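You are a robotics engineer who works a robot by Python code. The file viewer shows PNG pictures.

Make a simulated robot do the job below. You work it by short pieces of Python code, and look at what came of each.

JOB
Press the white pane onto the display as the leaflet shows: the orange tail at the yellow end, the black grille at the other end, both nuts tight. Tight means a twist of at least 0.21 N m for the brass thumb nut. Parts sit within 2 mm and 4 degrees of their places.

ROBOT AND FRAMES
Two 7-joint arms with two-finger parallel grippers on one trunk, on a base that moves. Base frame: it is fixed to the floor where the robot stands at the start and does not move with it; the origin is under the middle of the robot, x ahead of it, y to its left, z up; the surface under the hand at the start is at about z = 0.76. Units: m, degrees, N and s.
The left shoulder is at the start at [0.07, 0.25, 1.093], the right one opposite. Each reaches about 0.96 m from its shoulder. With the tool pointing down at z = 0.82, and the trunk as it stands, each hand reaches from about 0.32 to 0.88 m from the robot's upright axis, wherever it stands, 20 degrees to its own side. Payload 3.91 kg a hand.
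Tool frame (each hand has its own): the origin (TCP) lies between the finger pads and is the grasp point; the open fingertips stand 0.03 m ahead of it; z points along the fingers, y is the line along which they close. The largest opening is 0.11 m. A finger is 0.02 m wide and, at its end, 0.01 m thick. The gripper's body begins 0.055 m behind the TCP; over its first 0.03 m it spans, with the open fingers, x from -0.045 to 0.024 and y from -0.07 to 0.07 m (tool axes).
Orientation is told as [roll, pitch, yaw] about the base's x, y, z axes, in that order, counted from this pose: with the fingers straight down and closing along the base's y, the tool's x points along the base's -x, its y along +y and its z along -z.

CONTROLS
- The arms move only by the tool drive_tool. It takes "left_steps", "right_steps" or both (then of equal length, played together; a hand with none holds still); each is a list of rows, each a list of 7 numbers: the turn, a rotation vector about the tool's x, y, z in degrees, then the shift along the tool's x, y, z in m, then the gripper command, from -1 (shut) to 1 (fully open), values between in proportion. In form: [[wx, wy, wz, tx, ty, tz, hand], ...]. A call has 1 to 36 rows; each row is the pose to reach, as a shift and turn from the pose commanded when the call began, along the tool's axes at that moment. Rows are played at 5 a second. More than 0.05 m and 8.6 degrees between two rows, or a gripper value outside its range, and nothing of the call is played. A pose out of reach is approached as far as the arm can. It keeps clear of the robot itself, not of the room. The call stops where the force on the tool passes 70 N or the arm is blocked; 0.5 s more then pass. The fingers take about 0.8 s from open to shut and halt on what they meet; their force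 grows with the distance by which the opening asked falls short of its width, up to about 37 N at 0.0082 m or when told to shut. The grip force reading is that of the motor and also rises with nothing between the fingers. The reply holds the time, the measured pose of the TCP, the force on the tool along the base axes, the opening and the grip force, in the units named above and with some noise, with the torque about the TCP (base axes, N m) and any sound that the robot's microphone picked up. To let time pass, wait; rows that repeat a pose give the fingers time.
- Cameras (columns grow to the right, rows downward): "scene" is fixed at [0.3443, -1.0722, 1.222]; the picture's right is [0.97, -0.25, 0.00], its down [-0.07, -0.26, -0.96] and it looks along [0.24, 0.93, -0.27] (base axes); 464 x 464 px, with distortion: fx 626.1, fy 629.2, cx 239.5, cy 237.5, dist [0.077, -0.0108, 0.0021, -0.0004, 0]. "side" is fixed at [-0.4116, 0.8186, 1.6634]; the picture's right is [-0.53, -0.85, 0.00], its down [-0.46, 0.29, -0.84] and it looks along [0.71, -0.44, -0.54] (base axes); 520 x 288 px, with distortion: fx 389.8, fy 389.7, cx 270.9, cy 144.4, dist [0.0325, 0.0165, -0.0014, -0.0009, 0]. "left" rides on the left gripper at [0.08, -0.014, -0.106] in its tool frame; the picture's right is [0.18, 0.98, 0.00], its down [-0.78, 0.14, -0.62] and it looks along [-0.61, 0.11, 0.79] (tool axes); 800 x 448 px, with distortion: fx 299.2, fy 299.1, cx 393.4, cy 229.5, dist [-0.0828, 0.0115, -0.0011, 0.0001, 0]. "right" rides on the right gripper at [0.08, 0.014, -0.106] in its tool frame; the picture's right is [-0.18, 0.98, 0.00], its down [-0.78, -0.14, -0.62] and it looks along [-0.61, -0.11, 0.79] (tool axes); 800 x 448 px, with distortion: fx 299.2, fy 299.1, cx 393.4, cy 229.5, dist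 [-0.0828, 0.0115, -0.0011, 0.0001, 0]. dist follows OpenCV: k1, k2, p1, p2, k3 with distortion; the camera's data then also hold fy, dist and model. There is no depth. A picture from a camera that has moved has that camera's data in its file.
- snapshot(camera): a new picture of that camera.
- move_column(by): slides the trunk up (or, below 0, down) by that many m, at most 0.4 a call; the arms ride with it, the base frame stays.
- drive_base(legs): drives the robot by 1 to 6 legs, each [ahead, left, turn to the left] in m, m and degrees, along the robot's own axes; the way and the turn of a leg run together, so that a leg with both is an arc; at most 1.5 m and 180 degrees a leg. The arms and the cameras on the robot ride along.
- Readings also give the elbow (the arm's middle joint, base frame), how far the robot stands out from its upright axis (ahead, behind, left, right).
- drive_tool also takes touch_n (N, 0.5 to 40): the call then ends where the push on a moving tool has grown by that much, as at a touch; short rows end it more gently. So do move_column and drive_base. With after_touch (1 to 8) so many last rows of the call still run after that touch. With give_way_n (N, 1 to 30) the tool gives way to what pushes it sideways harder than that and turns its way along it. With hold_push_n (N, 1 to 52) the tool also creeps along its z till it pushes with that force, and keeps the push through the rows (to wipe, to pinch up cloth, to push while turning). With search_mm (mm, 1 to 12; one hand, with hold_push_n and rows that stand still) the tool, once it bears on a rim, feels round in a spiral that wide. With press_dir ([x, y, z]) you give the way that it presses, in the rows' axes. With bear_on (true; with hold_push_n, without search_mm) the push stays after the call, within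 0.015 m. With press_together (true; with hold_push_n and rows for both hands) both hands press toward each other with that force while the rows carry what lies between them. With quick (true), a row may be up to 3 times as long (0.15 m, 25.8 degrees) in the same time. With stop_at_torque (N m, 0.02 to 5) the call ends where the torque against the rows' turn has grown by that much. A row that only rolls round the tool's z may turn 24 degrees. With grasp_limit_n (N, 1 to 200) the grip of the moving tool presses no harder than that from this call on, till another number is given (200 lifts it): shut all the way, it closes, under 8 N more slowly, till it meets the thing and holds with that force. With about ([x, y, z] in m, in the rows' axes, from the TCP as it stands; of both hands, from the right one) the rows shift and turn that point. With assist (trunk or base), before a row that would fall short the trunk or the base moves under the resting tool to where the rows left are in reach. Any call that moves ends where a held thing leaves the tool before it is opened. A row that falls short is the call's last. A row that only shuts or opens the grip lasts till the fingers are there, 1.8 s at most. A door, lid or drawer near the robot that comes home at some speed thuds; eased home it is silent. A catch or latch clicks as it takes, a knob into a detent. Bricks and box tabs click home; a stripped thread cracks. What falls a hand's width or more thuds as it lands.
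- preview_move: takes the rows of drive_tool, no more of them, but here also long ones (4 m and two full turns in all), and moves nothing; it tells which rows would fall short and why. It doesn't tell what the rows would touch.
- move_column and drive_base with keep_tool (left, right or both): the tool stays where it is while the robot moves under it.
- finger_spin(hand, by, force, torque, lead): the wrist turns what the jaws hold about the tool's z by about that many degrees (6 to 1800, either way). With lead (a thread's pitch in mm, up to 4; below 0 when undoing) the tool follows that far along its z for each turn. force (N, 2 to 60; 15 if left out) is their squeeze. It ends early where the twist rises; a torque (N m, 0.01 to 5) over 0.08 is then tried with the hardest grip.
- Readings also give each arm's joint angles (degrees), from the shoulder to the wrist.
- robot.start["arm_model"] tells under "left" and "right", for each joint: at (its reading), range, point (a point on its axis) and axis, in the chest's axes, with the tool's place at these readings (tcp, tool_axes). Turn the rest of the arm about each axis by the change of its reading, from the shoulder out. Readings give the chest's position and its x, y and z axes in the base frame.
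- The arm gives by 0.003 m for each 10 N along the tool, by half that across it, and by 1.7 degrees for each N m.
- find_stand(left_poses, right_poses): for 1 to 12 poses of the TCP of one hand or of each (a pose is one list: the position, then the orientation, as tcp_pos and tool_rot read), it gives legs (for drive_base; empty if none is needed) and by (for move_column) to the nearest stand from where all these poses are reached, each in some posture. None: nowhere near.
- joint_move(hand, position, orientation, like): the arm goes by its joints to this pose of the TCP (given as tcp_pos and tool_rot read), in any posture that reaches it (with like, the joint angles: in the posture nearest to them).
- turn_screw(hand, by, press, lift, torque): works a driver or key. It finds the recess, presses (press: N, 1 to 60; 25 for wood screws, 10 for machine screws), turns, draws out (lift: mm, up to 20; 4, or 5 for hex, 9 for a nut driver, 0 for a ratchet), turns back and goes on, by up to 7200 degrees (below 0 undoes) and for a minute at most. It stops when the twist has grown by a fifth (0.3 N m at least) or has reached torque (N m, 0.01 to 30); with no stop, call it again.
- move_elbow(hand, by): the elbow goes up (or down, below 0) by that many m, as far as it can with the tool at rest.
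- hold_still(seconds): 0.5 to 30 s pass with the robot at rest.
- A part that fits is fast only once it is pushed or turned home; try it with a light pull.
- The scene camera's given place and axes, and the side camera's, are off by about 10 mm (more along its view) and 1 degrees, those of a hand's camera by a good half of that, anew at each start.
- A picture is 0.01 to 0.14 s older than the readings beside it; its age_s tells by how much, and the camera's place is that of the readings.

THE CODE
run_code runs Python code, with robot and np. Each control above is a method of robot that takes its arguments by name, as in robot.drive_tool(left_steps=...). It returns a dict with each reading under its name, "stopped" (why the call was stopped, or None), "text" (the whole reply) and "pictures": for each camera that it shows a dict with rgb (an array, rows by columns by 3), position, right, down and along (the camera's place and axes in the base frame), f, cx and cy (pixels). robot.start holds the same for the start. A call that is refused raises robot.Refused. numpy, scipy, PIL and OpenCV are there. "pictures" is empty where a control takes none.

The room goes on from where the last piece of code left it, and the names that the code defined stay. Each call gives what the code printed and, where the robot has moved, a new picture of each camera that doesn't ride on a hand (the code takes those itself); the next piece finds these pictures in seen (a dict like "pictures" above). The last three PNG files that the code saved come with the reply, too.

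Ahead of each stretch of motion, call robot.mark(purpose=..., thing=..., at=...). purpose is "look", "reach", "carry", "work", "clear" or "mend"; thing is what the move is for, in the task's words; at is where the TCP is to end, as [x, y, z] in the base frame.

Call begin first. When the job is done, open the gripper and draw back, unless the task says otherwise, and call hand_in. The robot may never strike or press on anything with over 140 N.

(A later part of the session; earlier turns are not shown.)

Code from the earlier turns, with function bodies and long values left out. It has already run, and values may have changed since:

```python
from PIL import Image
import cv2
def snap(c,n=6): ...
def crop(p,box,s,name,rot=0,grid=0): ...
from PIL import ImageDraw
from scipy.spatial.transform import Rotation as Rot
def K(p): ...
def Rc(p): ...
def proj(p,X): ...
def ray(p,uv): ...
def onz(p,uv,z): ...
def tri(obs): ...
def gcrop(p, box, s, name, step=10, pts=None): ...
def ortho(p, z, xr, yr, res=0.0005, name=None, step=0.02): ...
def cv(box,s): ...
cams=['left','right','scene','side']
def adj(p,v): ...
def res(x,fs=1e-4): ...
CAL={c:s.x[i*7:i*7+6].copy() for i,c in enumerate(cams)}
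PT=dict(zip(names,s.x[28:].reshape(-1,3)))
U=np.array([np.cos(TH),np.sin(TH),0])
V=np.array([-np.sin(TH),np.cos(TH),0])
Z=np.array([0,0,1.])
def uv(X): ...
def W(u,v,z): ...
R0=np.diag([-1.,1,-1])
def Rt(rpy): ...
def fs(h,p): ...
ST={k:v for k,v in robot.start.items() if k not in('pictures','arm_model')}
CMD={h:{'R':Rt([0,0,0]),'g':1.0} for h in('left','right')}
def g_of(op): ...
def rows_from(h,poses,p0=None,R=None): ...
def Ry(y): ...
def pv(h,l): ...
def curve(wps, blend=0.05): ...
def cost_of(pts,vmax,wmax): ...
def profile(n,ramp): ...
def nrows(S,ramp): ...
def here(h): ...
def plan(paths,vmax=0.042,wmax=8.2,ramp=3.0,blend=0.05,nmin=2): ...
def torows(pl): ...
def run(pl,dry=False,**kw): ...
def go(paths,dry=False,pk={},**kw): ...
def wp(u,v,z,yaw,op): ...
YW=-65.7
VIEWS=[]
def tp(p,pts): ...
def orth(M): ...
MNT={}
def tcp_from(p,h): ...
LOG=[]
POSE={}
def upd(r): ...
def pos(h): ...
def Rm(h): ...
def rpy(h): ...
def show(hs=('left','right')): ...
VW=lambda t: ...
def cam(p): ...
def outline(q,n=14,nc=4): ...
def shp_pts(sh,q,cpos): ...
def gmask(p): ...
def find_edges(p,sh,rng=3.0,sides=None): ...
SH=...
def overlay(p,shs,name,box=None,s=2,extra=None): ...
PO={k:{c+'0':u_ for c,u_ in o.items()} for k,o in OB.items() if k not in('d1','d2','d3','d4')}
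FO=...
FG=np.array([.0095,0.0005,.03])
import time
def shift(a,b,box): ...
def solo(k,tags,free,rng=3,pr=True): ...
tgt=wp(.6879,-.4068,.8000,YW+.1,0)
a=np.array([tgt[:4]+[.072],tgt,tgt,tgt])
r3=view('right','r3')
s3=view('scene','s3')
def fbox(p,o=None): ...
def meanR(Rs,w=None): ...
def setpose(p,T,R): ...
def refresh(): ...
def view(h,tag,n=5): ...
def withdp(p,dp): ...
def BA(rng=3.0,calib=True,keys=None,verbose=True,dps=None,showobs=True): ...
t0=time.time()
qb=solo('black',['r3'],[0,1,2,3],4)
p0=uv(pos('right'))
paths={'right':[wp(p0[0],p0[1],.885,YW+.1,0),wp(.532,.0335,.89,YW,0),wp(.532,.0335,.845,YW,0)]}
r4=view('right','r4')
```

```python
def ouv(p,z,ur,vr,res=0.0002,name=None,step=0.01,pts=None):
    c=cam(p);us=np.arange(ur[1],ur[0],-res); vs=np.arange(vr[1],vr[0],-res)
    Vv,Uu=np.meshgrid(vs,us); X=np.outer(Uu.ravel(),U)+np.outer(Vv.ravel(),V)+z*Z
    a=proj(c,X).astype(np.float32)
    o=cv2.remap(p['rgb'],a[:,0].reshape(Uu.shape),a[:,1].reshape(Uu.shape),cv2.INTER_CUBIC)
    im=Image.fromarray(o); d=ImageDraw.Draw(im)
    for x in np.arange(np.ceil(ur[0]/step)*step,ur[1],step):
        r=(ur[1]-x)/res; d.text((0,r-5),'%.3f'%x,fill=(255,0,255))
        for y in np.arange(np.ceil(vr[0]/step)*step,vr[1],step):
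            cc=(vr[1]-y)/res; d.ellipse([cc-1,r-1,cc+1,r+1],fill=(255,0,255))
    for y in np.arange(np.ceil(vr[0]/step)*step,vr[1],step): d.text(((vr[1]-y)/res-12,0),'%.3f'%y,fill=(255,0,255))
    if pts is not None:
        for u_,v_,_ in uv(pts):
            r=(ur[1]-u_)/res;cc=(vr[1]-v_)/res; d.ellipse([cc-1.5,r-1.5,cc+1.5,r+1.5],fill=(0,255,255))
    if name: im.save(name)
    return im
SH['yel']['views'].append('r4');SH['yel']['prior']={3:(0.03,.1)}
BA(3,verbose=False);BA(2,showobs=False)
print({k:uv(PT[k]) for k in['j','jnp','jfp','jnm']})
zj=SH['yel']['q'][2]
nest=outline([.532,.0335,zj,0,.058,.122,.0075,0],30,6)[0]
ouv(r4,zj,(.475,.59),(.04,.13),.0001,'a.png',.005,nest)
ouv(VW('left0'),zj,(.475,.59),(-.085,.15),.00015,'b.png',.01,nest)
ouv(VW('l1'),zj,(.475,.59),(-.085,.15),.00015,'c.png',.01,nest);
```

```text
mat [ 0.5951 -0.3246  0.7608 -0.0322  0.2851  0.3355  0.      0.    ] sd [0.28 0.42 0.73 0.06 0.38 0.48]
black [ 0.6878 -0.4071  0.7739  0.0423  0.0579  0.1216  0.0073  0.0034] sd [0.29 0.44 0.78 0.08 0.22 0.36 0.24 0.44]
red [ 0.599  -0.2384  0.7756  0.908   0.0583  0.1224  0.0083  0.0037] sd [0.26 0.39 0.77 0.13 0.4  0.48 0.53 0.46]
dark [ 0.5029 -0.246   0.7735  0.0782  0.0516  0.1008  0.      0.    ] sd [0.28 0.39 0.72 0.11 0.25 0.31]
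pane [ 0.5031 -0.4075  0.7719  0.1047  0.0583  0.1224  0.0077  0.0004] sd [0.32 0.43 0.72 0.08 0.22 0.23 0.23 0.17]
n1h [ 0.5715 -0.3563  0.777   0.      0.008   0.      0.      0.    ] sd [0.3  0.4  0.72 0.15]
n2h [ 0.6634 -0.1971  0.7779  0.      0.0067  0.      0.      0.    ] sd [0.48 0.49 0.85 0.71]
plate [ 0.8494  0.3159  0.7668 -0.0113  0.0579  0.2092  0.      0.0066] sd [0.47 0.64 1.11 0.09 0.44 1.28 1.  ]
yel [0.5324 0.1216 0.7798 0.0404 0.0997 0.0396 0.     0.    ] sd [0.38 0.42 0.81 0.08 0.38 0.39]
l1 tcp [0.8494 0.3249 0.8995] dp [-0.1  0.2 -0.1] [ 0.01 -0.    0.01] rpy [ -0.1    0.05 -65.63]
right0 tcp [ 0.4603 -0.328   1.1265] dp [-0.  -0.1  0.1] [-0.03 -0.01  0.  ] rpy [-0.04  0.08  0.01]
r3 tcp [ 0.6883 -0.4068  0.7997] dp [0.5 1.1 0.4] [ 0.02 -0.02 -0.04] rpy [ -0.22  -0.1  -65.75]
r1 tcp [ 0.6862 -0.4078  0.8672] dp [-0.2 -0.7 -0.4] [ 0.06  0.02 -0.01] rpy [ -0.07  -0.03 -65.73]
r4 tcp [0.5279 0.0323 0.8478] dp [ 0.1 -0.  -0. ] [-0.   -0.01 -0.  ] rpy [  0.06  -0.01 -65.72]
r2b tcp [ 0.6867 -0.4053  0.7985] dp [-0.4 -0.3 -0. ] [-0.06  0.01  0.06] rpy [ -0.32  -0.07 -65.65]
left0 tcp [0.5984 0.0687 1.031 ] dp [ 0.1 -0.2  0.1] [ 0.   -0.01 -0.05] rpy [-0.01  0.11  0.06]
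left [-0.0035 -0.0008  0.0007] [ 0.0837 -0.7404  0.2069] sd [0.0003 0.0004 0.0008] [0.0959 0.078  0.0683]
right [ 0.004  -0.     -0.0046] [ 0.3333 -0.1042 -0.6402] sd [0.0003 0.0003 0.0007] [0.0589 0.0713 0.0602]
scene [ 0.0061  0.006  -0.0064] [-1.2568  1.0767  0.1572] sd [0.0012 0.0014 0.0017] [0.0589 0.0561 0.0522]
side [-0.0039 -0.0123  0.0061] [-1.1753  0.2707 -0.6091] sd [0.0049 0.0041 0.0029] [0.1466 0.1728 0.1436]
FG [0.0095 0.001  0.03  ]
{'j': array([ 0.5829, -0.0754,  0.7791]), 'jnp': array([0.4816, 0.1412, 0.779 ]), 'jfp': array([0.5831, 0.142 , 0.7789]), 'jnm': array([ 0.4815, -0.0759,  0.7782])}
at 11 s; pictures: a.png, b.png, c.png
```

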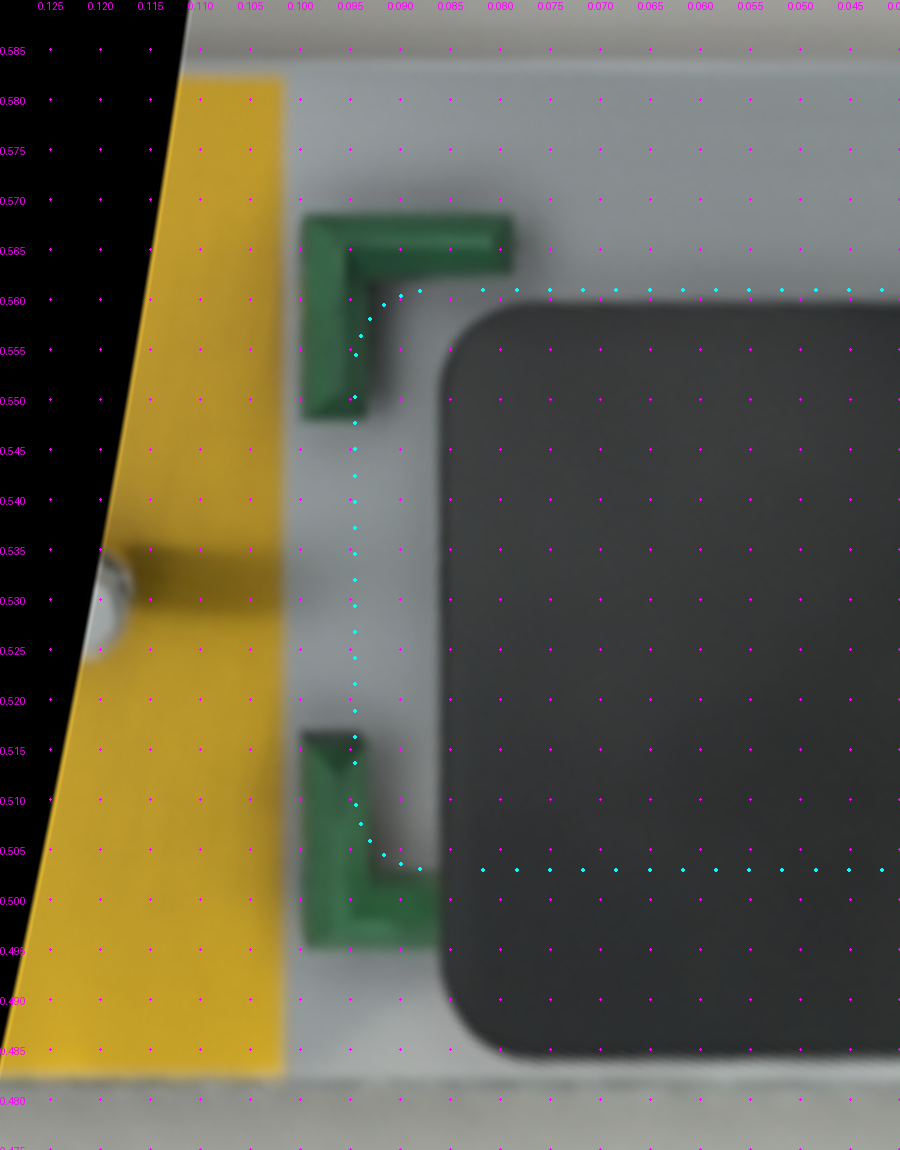

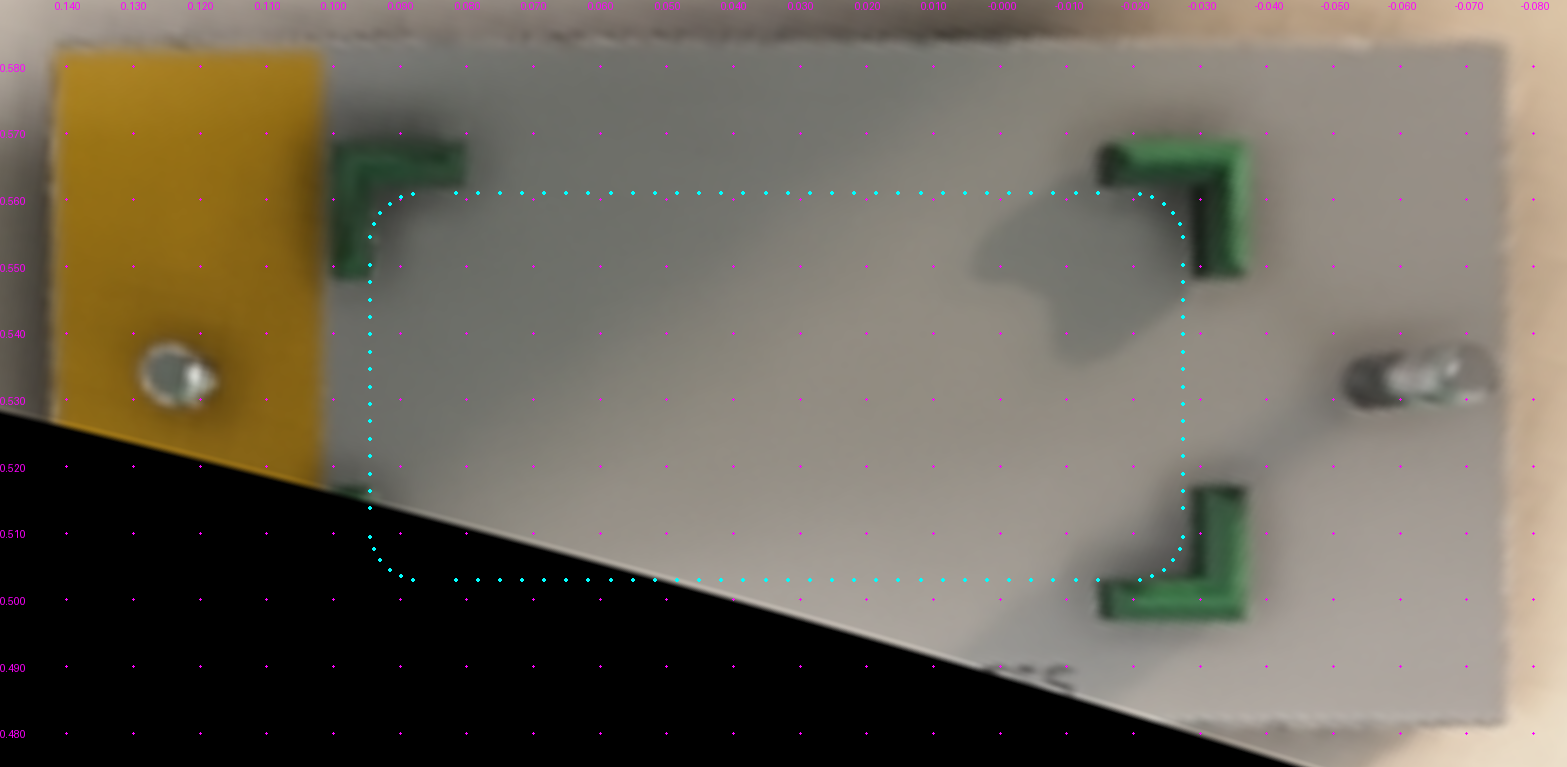

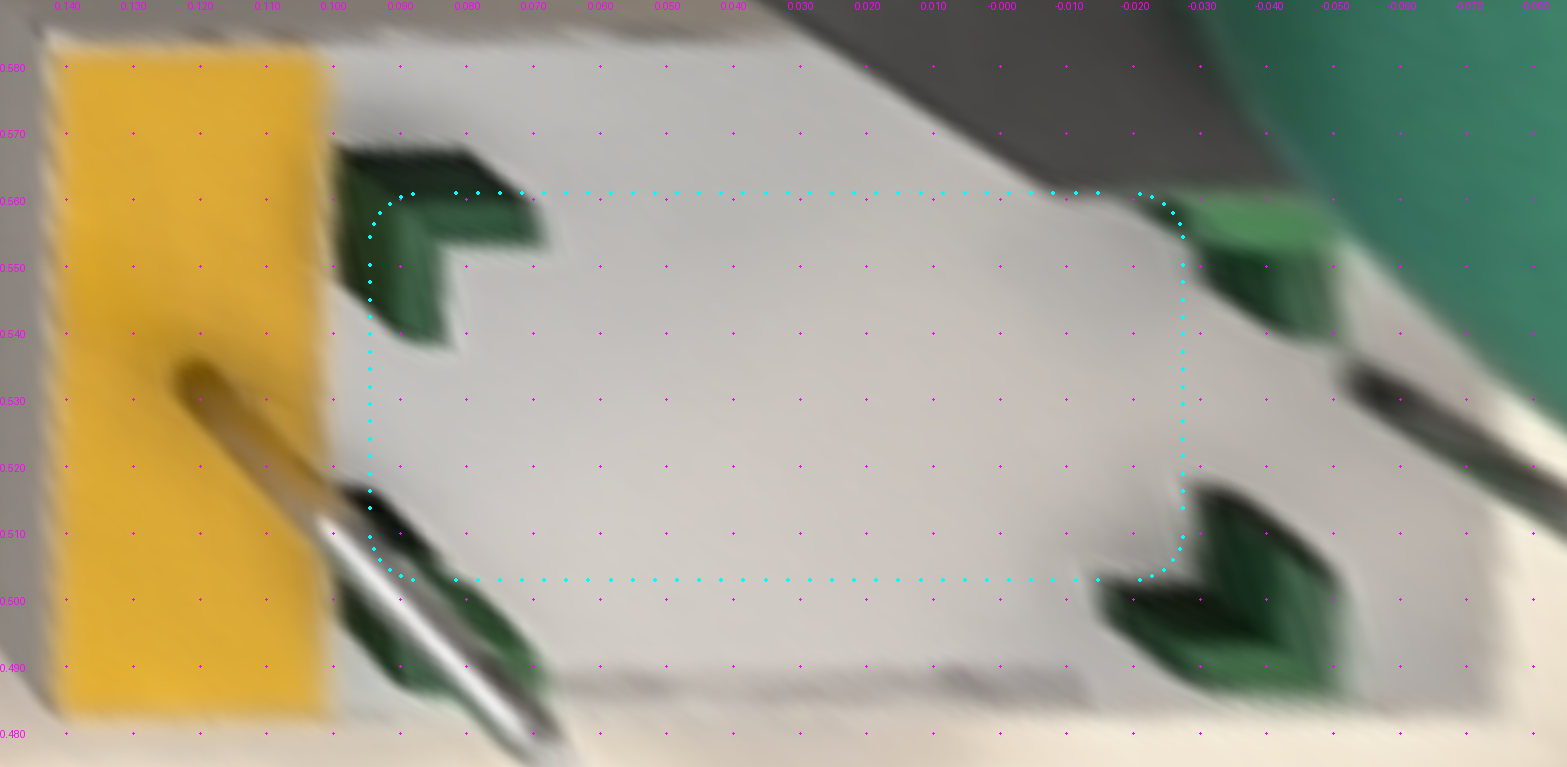

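```python
def inhand(k,p,dz=-.0253,free=[0,1,2,3],ang=None,rng=5,off=(0,0)):
    SH['h']=dict(SH[k]);q=list(SH[k]['q']);T=uv(p['T']);q[0]=T[0]+off[0];q[1]=T[1]+off[1];q[2]=T[2]+dz;q[3]=0 if ang is None else ang;SH['h']['q']=q
    q=solo('h',[p['tag']],free,rng);SH.pop('h');print('in hand',((q[:3]-T)*1000).round(2),'ang',round(q[3],2));return q
NEST=np.array([.5324,.0329])
q=inhand('black',r4)
def rel(h,d,dyaw=0,op=None):
    return [*(pos(h)+W(*d)),CMD[h]['yaw']+dyaw,CMD[h]['op'] if op is None else op]
d=[NEST[0]-q[0],NEST[1]-q[1],(.7795+.0135+.003)-q[2]];print(d)
go({'right':[rel('right',d,.04-q[3])]},pk=dict(vmax=.012,ramp=2))
r5=view('right','r5')
def locate(p,keys,rng=4):
    # fit this view's pose to fixed shapes
    ks=[]
    for k in keys: SH['L'+k]=dict(SH[k],views=[p['tag']],free=[],prior={});ks.append('L'+k)
    BA(rng,False,ks,False,[p['tag']]);BA(2,False,ks,True,[p['tag']])
    for k in ks: SH.pop(k)
    POSE[p['cam']]=(p['T'],p['RT'])
locate(r5,['yel'])
q=inhand('black',r5)
nest=outline([*NEST,zj,0,.058,.122,.0075,0],30,6)[0]
overlay(r5,['yel'],'a.png',(200,0,600,300),3.6,nest)
```

```text
[_ r4 n28 0.10 b-0.10] 
_ [0.5279 0.0315 0.8222 0.1317 0.0579 0.1216 0.0073 0.0034] sd [0.09 0.15 0.48 0.1 ]
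in hand [  0.05  -0.76 -25.61] ang 0.13
[np.float64(0.004451278704967754), np.float64(0.0013673190312617073), np.float64(-0.026153969080877415)]
t 12.4 stopped: None chest [0.0041, 0.0026, 1.0894]
right uvz [0.5342 0.0353 0.8199] rot [  0.     0.04 -65.71] F [0.0, 0.3, -0.1] T [-0.03, 0.03, 0.03] op 0.0574 gf 10.5 q [88.2, -16.8, -100.2, 73.0, -88.9, 80.0, -24.5]
[Lyel r5 n22 0.06 b0.10] 
r5 tcp [0.534  0.035  0.8194] dp [-0.2 -0.3 -0.5] [-0.02  0.    0.02] rpy [  0.     0.02 -65.69]
[_ r5 n16 0.05 b-0.01] 
_ [0.534  0.0342 0.7938 0.1395 0.0579 0.1216 0.0073 0.0034] sd [0.12 0.17 0.56 0.16]
in hand [  0.03  -0.78 -25.61] ang 0.14
at 12 s; pictures: scene, side, a.png
```

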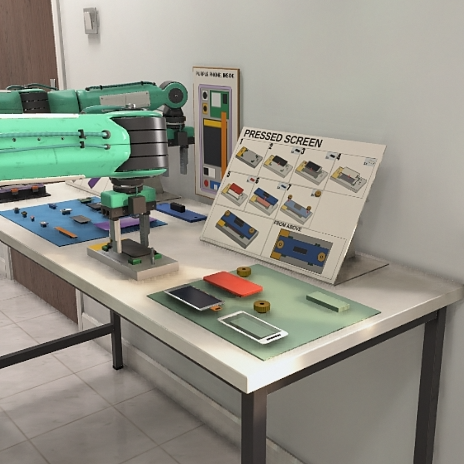

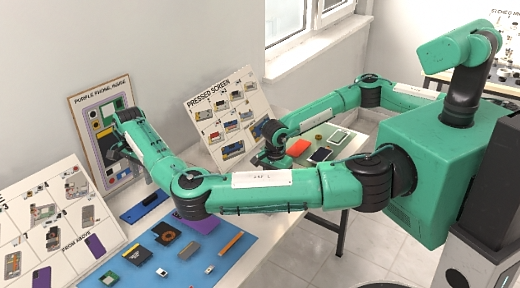

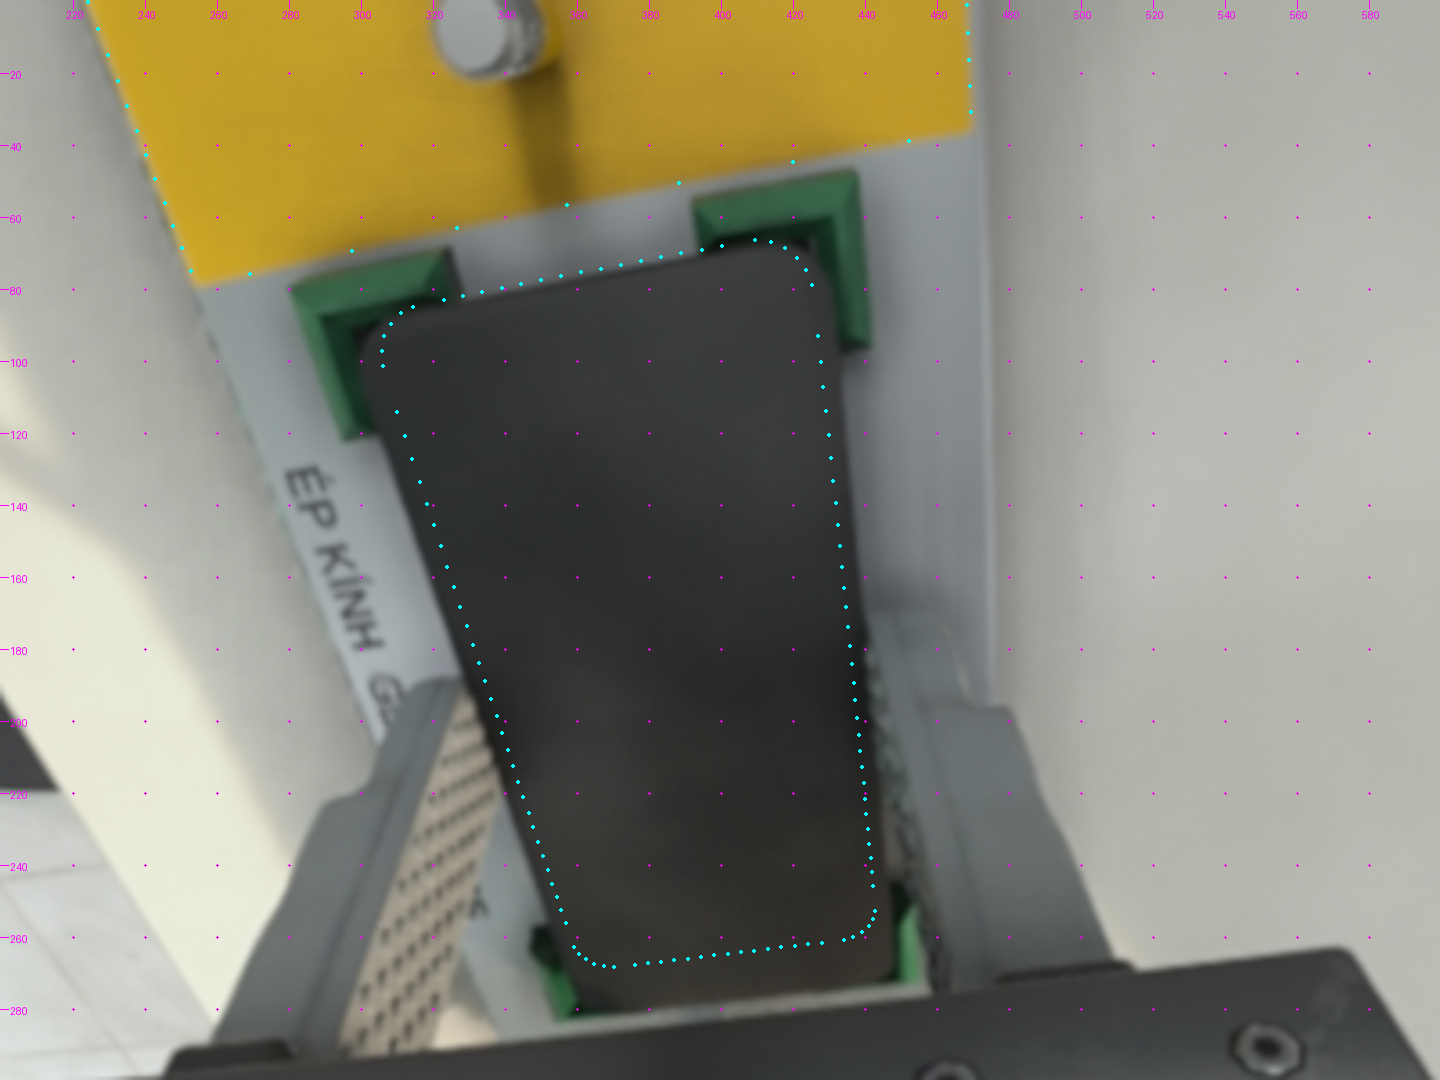

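```python
du,dv=NEST[0]-q[0],NEST[1]-q[1]
a=np.array([rel('right',[du*f,dv*f,-z]) for f,z in[(.7,0),(1,.0005),(1,.002),(1,.004),(1,.006),(1,.008),(1,.0092),(1,.010)]])
run({'right':a},touch_n=3)
r6=view('right','r6');locate(r6,['yel']);q=inhand('black',r6)
overlay(r6,['yel'],'a.png',(200,0,600,300),3.6,nest)
s6=view('scene','s6');overlay(s6,[],'b.png',(80,210,190,290),12,nest)
```

```text
t 14.2 stopped: stopped in row 6 (right hand): the force on the tool changed by as much as was asked; the commanded pose now lies on the row's line, as far along as the tool got chest [0.0041, 0.0024, 1.0893]
right uvz [0.5344 0.0337 0.8148] rot [  0.01   0.05 -65.75] F [-0.1, -1.2, 0.4] T [-0.03, -0.05, 0.01] op 0.0574 gf 10.8 q [87.9, -16.8, -100.5, 73.0, -89.2, 79.7, -24.4]
  >> stopped in row 6 (right hand): the force on the tool changed by as much as was asked; the commanded pose now lies on the row's line, as far along as the tool got
[Lyel r6 n22 0.04 b0.02] 
r6 tcp [0.5333 0.0345 0.8151] dp [-1.1  0.8  0.2] [0.03 0.03 0.03] rpy [ -0.02   0.07 -65.71]
[_ r6 n17 0.07 b-0.01] 
_ [0.5333 0.0338 0.7894 0.0727 0.0579 0.1216 0.0073 0.0034] sd [0.12 0.17 0.56 0.16]
in hand [ -0.01  -0.73 -25.63] ang 0.07
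at 14 s; pictures: scene, side, a.png, b.png
```

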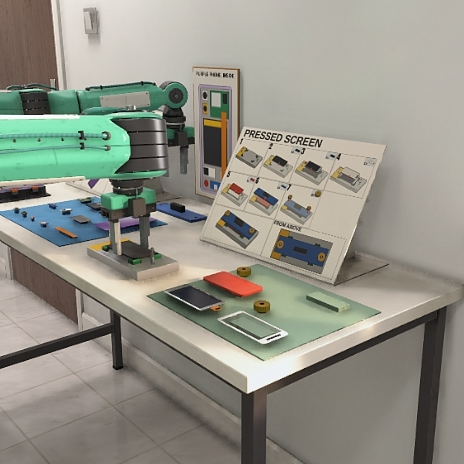

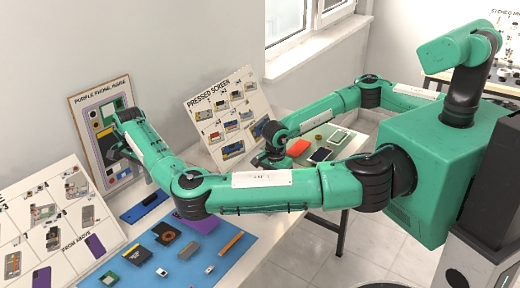

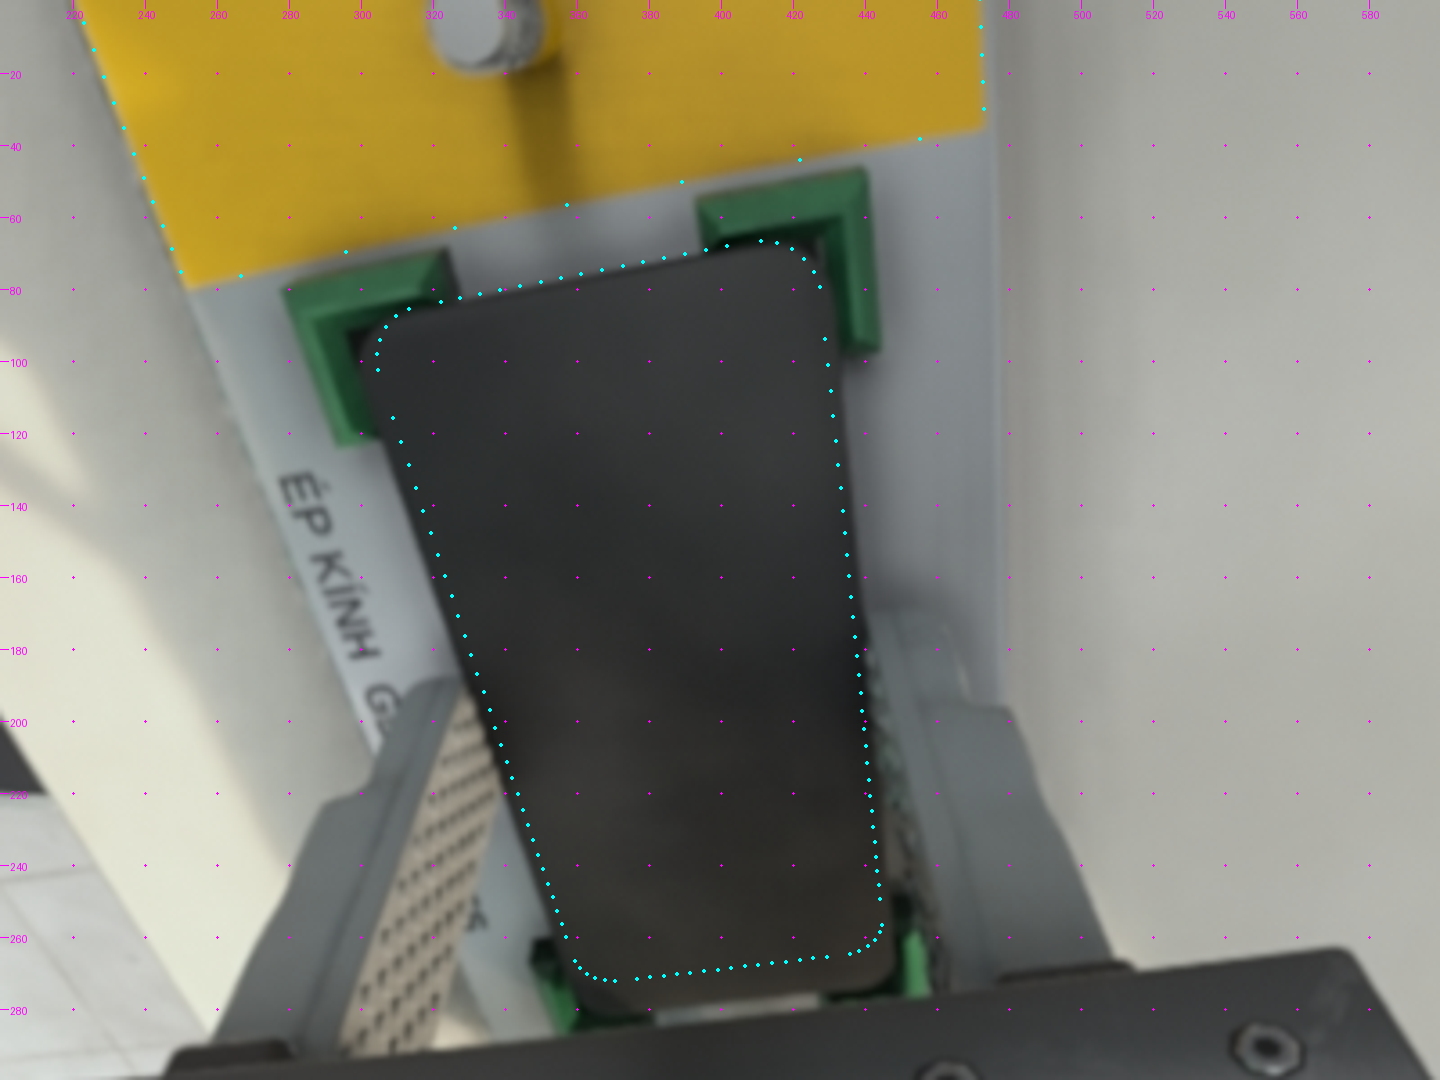

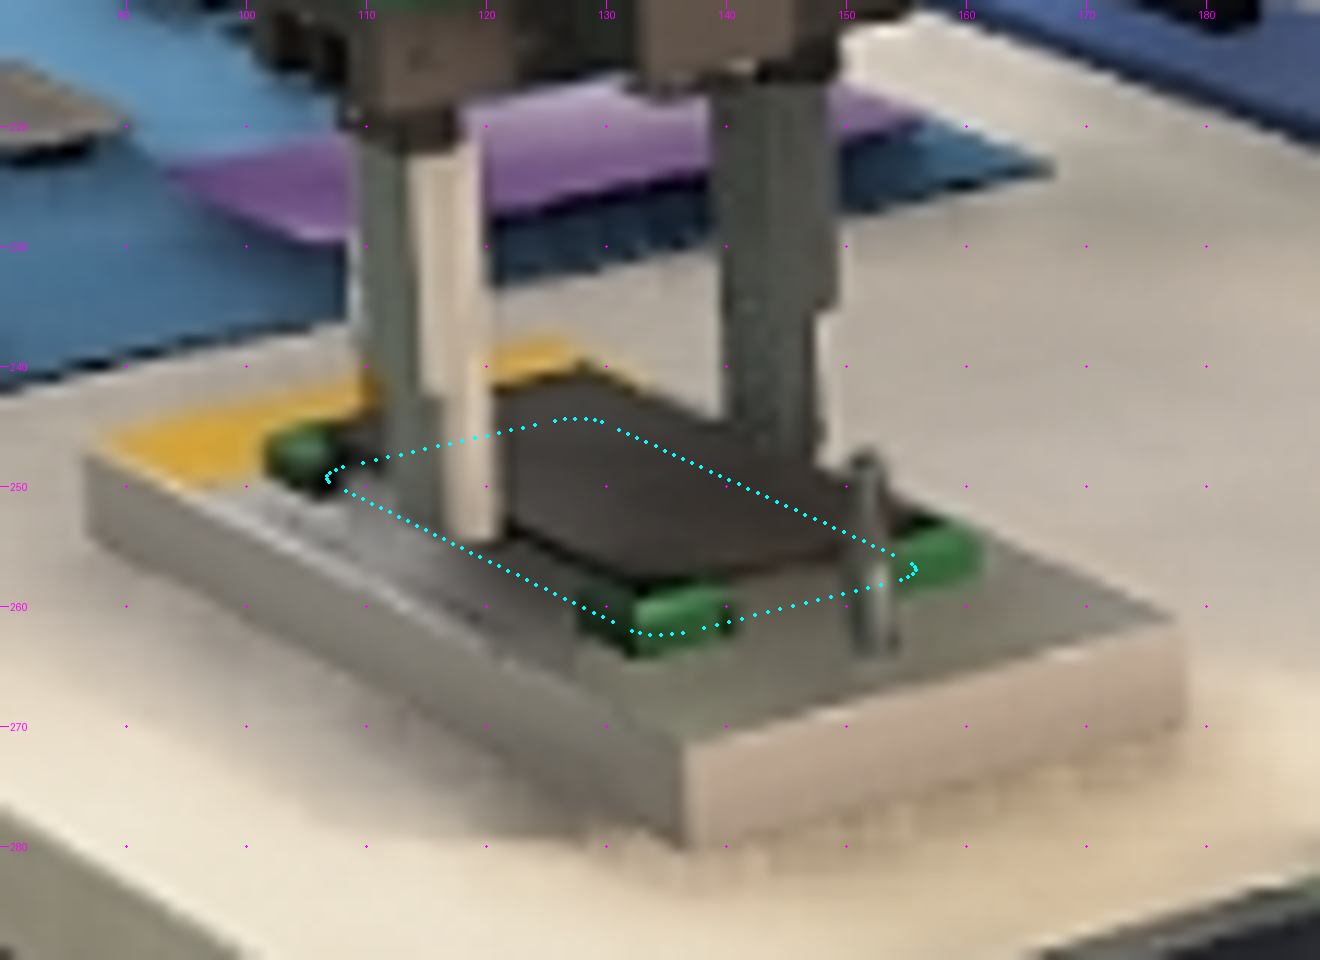

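```python
du,dv=NEST[0]-q[0],NEST[1]-q[1]-.0001
a=np.array([rel('right',[du*f,dv*f,-z]) for f,z in[(1,0),(1,.0007),(1,.002),(1,.0035),(1,.005),(1,.006)]])
run({'right':a},touch_n=3)
r7=view('right','r7');locate(r7,['yel']);q=inhand('black',r7)
overlay(r7,['yel'],'a.png',(200,0,600,300),3.6,nest)
s7=view('scene','s7');overlay(s7,[],'b.png',(80,210,190,290),12,nest)
```

```text
t 15.6 stopped: stopped in row 4 (right hand): the force on the tool changed by as much as was asked; the commanded pose now lies on the row's line, as far along as the tool got chest [0.0038, 0.0026, 1.0893]
right uvz [0.5335 0.034  0.8156] rot [  0.02  -0.02 -65.7 ] F [-1.6, 0.5, 0.9] T [-0.02, -0.04, -0.05] op 0.0574 gf 10.3 q [87.9, -16.6, -100.6, 73.1, -89.2, 79.7, -24.5]
  >> stopped in row 4 (right hand): the force on the tool changed by as much as was asked; the commanded pose now lies on the row's line, as far along as the tool got
[Lyel r7 n22 0.02 b0.10] 
r7 tcp [0.5334 0.0338 0.8151] dp [-0.1 -0.2 -0.5] [-0.02 -0.    0.  ] rpy [  0.02  -0.04 -65.69]
[_ r7 n17 0.07 b-0.00] 
_ [0.5334 0.033  0.7895 0.1522 0.0579 0.1216 0.0073 0.0034] sd [0.12 0.17 0.55 0.16]
in hand [  0.02  -0.77 -25.58] ang 0.15
at 16 s; pictures: scene, side, a.png, b.png
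```

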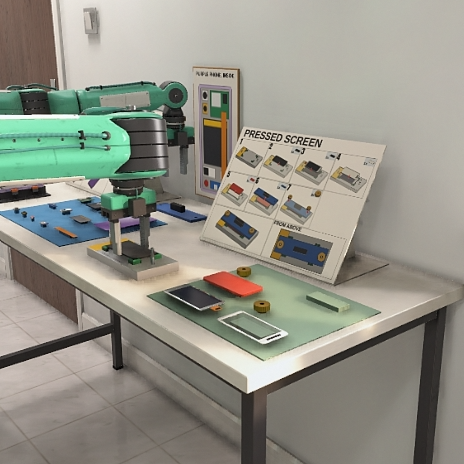

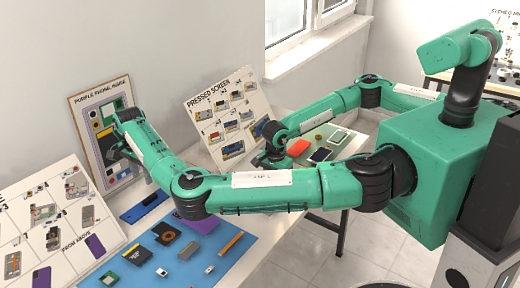

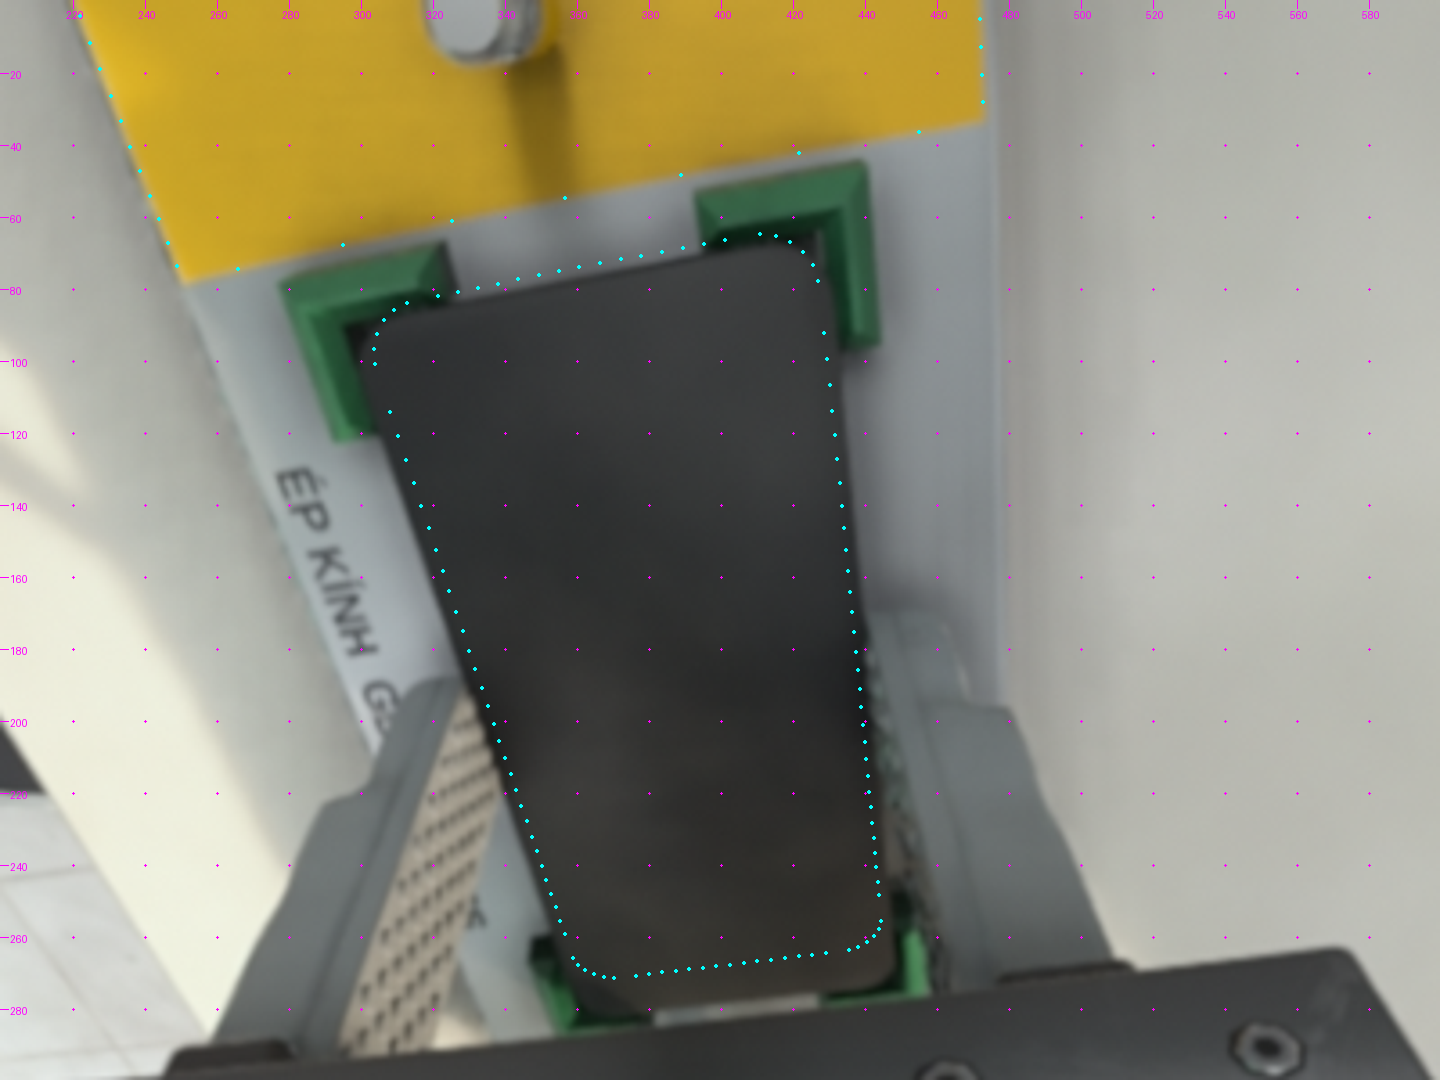

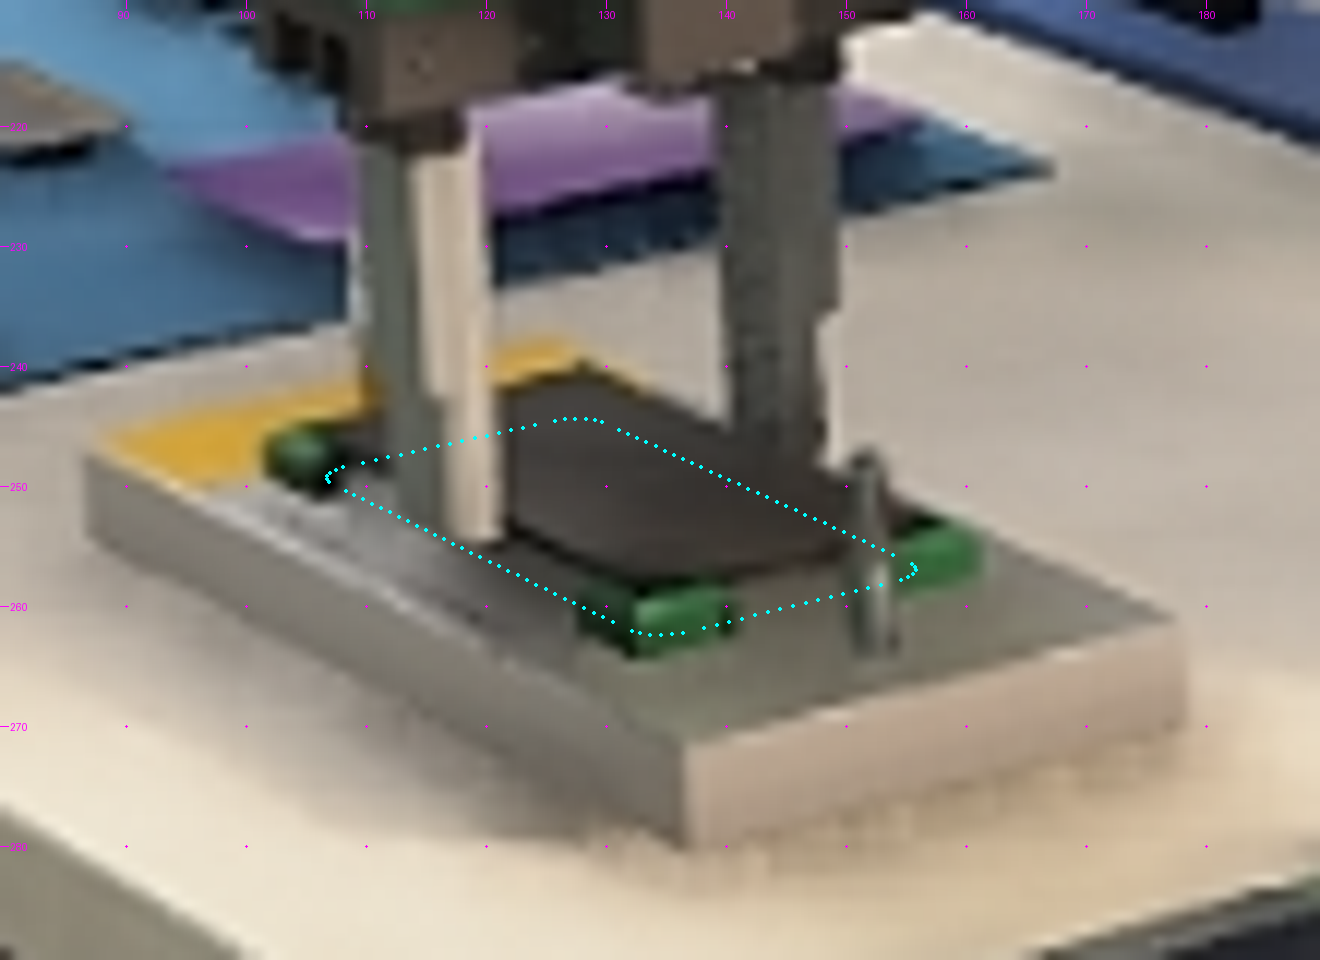

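```python
a=np.array([rel('right',[-.0013,0,0.0002])]*1)
run({'right':a})
r8=view('right','r8');locate(r8,['yel']);q=inhand('black',r8)
```

```text
t 16.3 stopped: None chest [0.0041, 0.0026, 1.0893]
right uvz [0.5326 0.0329 0.8145] rot [  0.     0.05 -65.72] F [0.2, 0.5, 0.3] T [0.03, 0.04, 0.01] op 0.0574 gf 10.1 q [88.0, -16.5, -100.6, 73.5, -89.2, 79.6, -24.2]
[Lyel r8 n20 0.03 b-0.11] 
r8 tcp [0.532  0.0331 0.8151] dp [-0.6  0.1  0.6] [0.03 0.02 0.02] rpy [ -0.02   0.08 -65.71]
[_ r8 n18 0.06 b0.00] 
_ [0.532  0.0323 0.7893 0.0909 0.0579 0.1216 0.0073 0.0034] sd [0.11 0.17 0.52 0.14]
in hand [ -0.02  -0.74 -25.74] ang 0.09
at 16 s; pictures: scene, side
```

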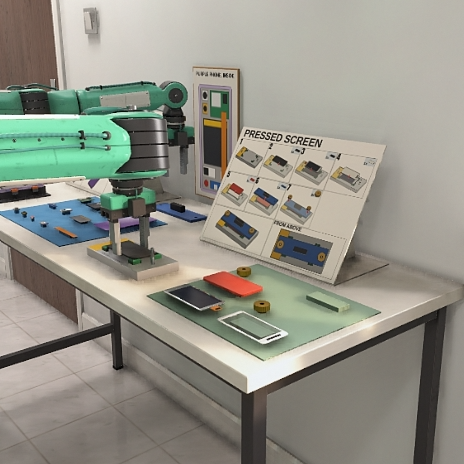

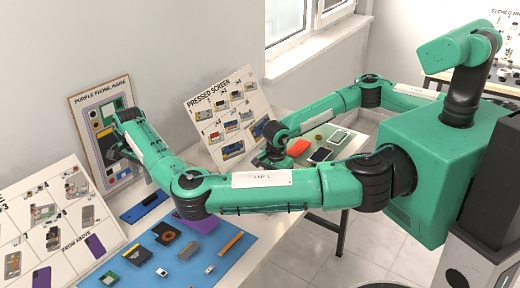

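```python
a=np.array([rel('right',[.0002,.0005,-z]) for z in[.0005,.002,.0035,.005,.006]])
run({'right':a},touch_n=4)
r9=view('right','r9');locate(r9,['yel']);q=inhand('black',r9)
overlay(r9,['yel'],'a.png',(200,0,600,300),3.6,nest)
```

```text
t 17.6 stopped: None chest [0.0042, 0.0024, 1.0894]
right uvz [0.5318 0.0344 0.8106] rot [ -0.01   0.08 -65.8 ] F [0.6, -2.0, 1.0] T [0.04, 0.01, -0.02] op 0.0574 gf 10.6 q [87.6, -16.6, -100.9, 73.3, -89.5, 79.3, -24.2]
[Lyel r9 n22 0.03 b-0.02] 
r9 tcp [0.532  0.0339 0.8106] dp [ 0.2 -0.5 -0. ] [-0.01 -0.    0.01] rpy [ -0.     0.07 -65.79]
[_ r9 n23 0.15 b0.01] 
_ [0.5321 0.0331 0.7851 0.1744 0.0579 0.1216 0.0073 0.0034] sd [0.1  0.16 0.51 0.12]
in hand [  0.06  -0.76 -25.41] ang 0.17
at 18 s; pictures: scene, side, a.png
```

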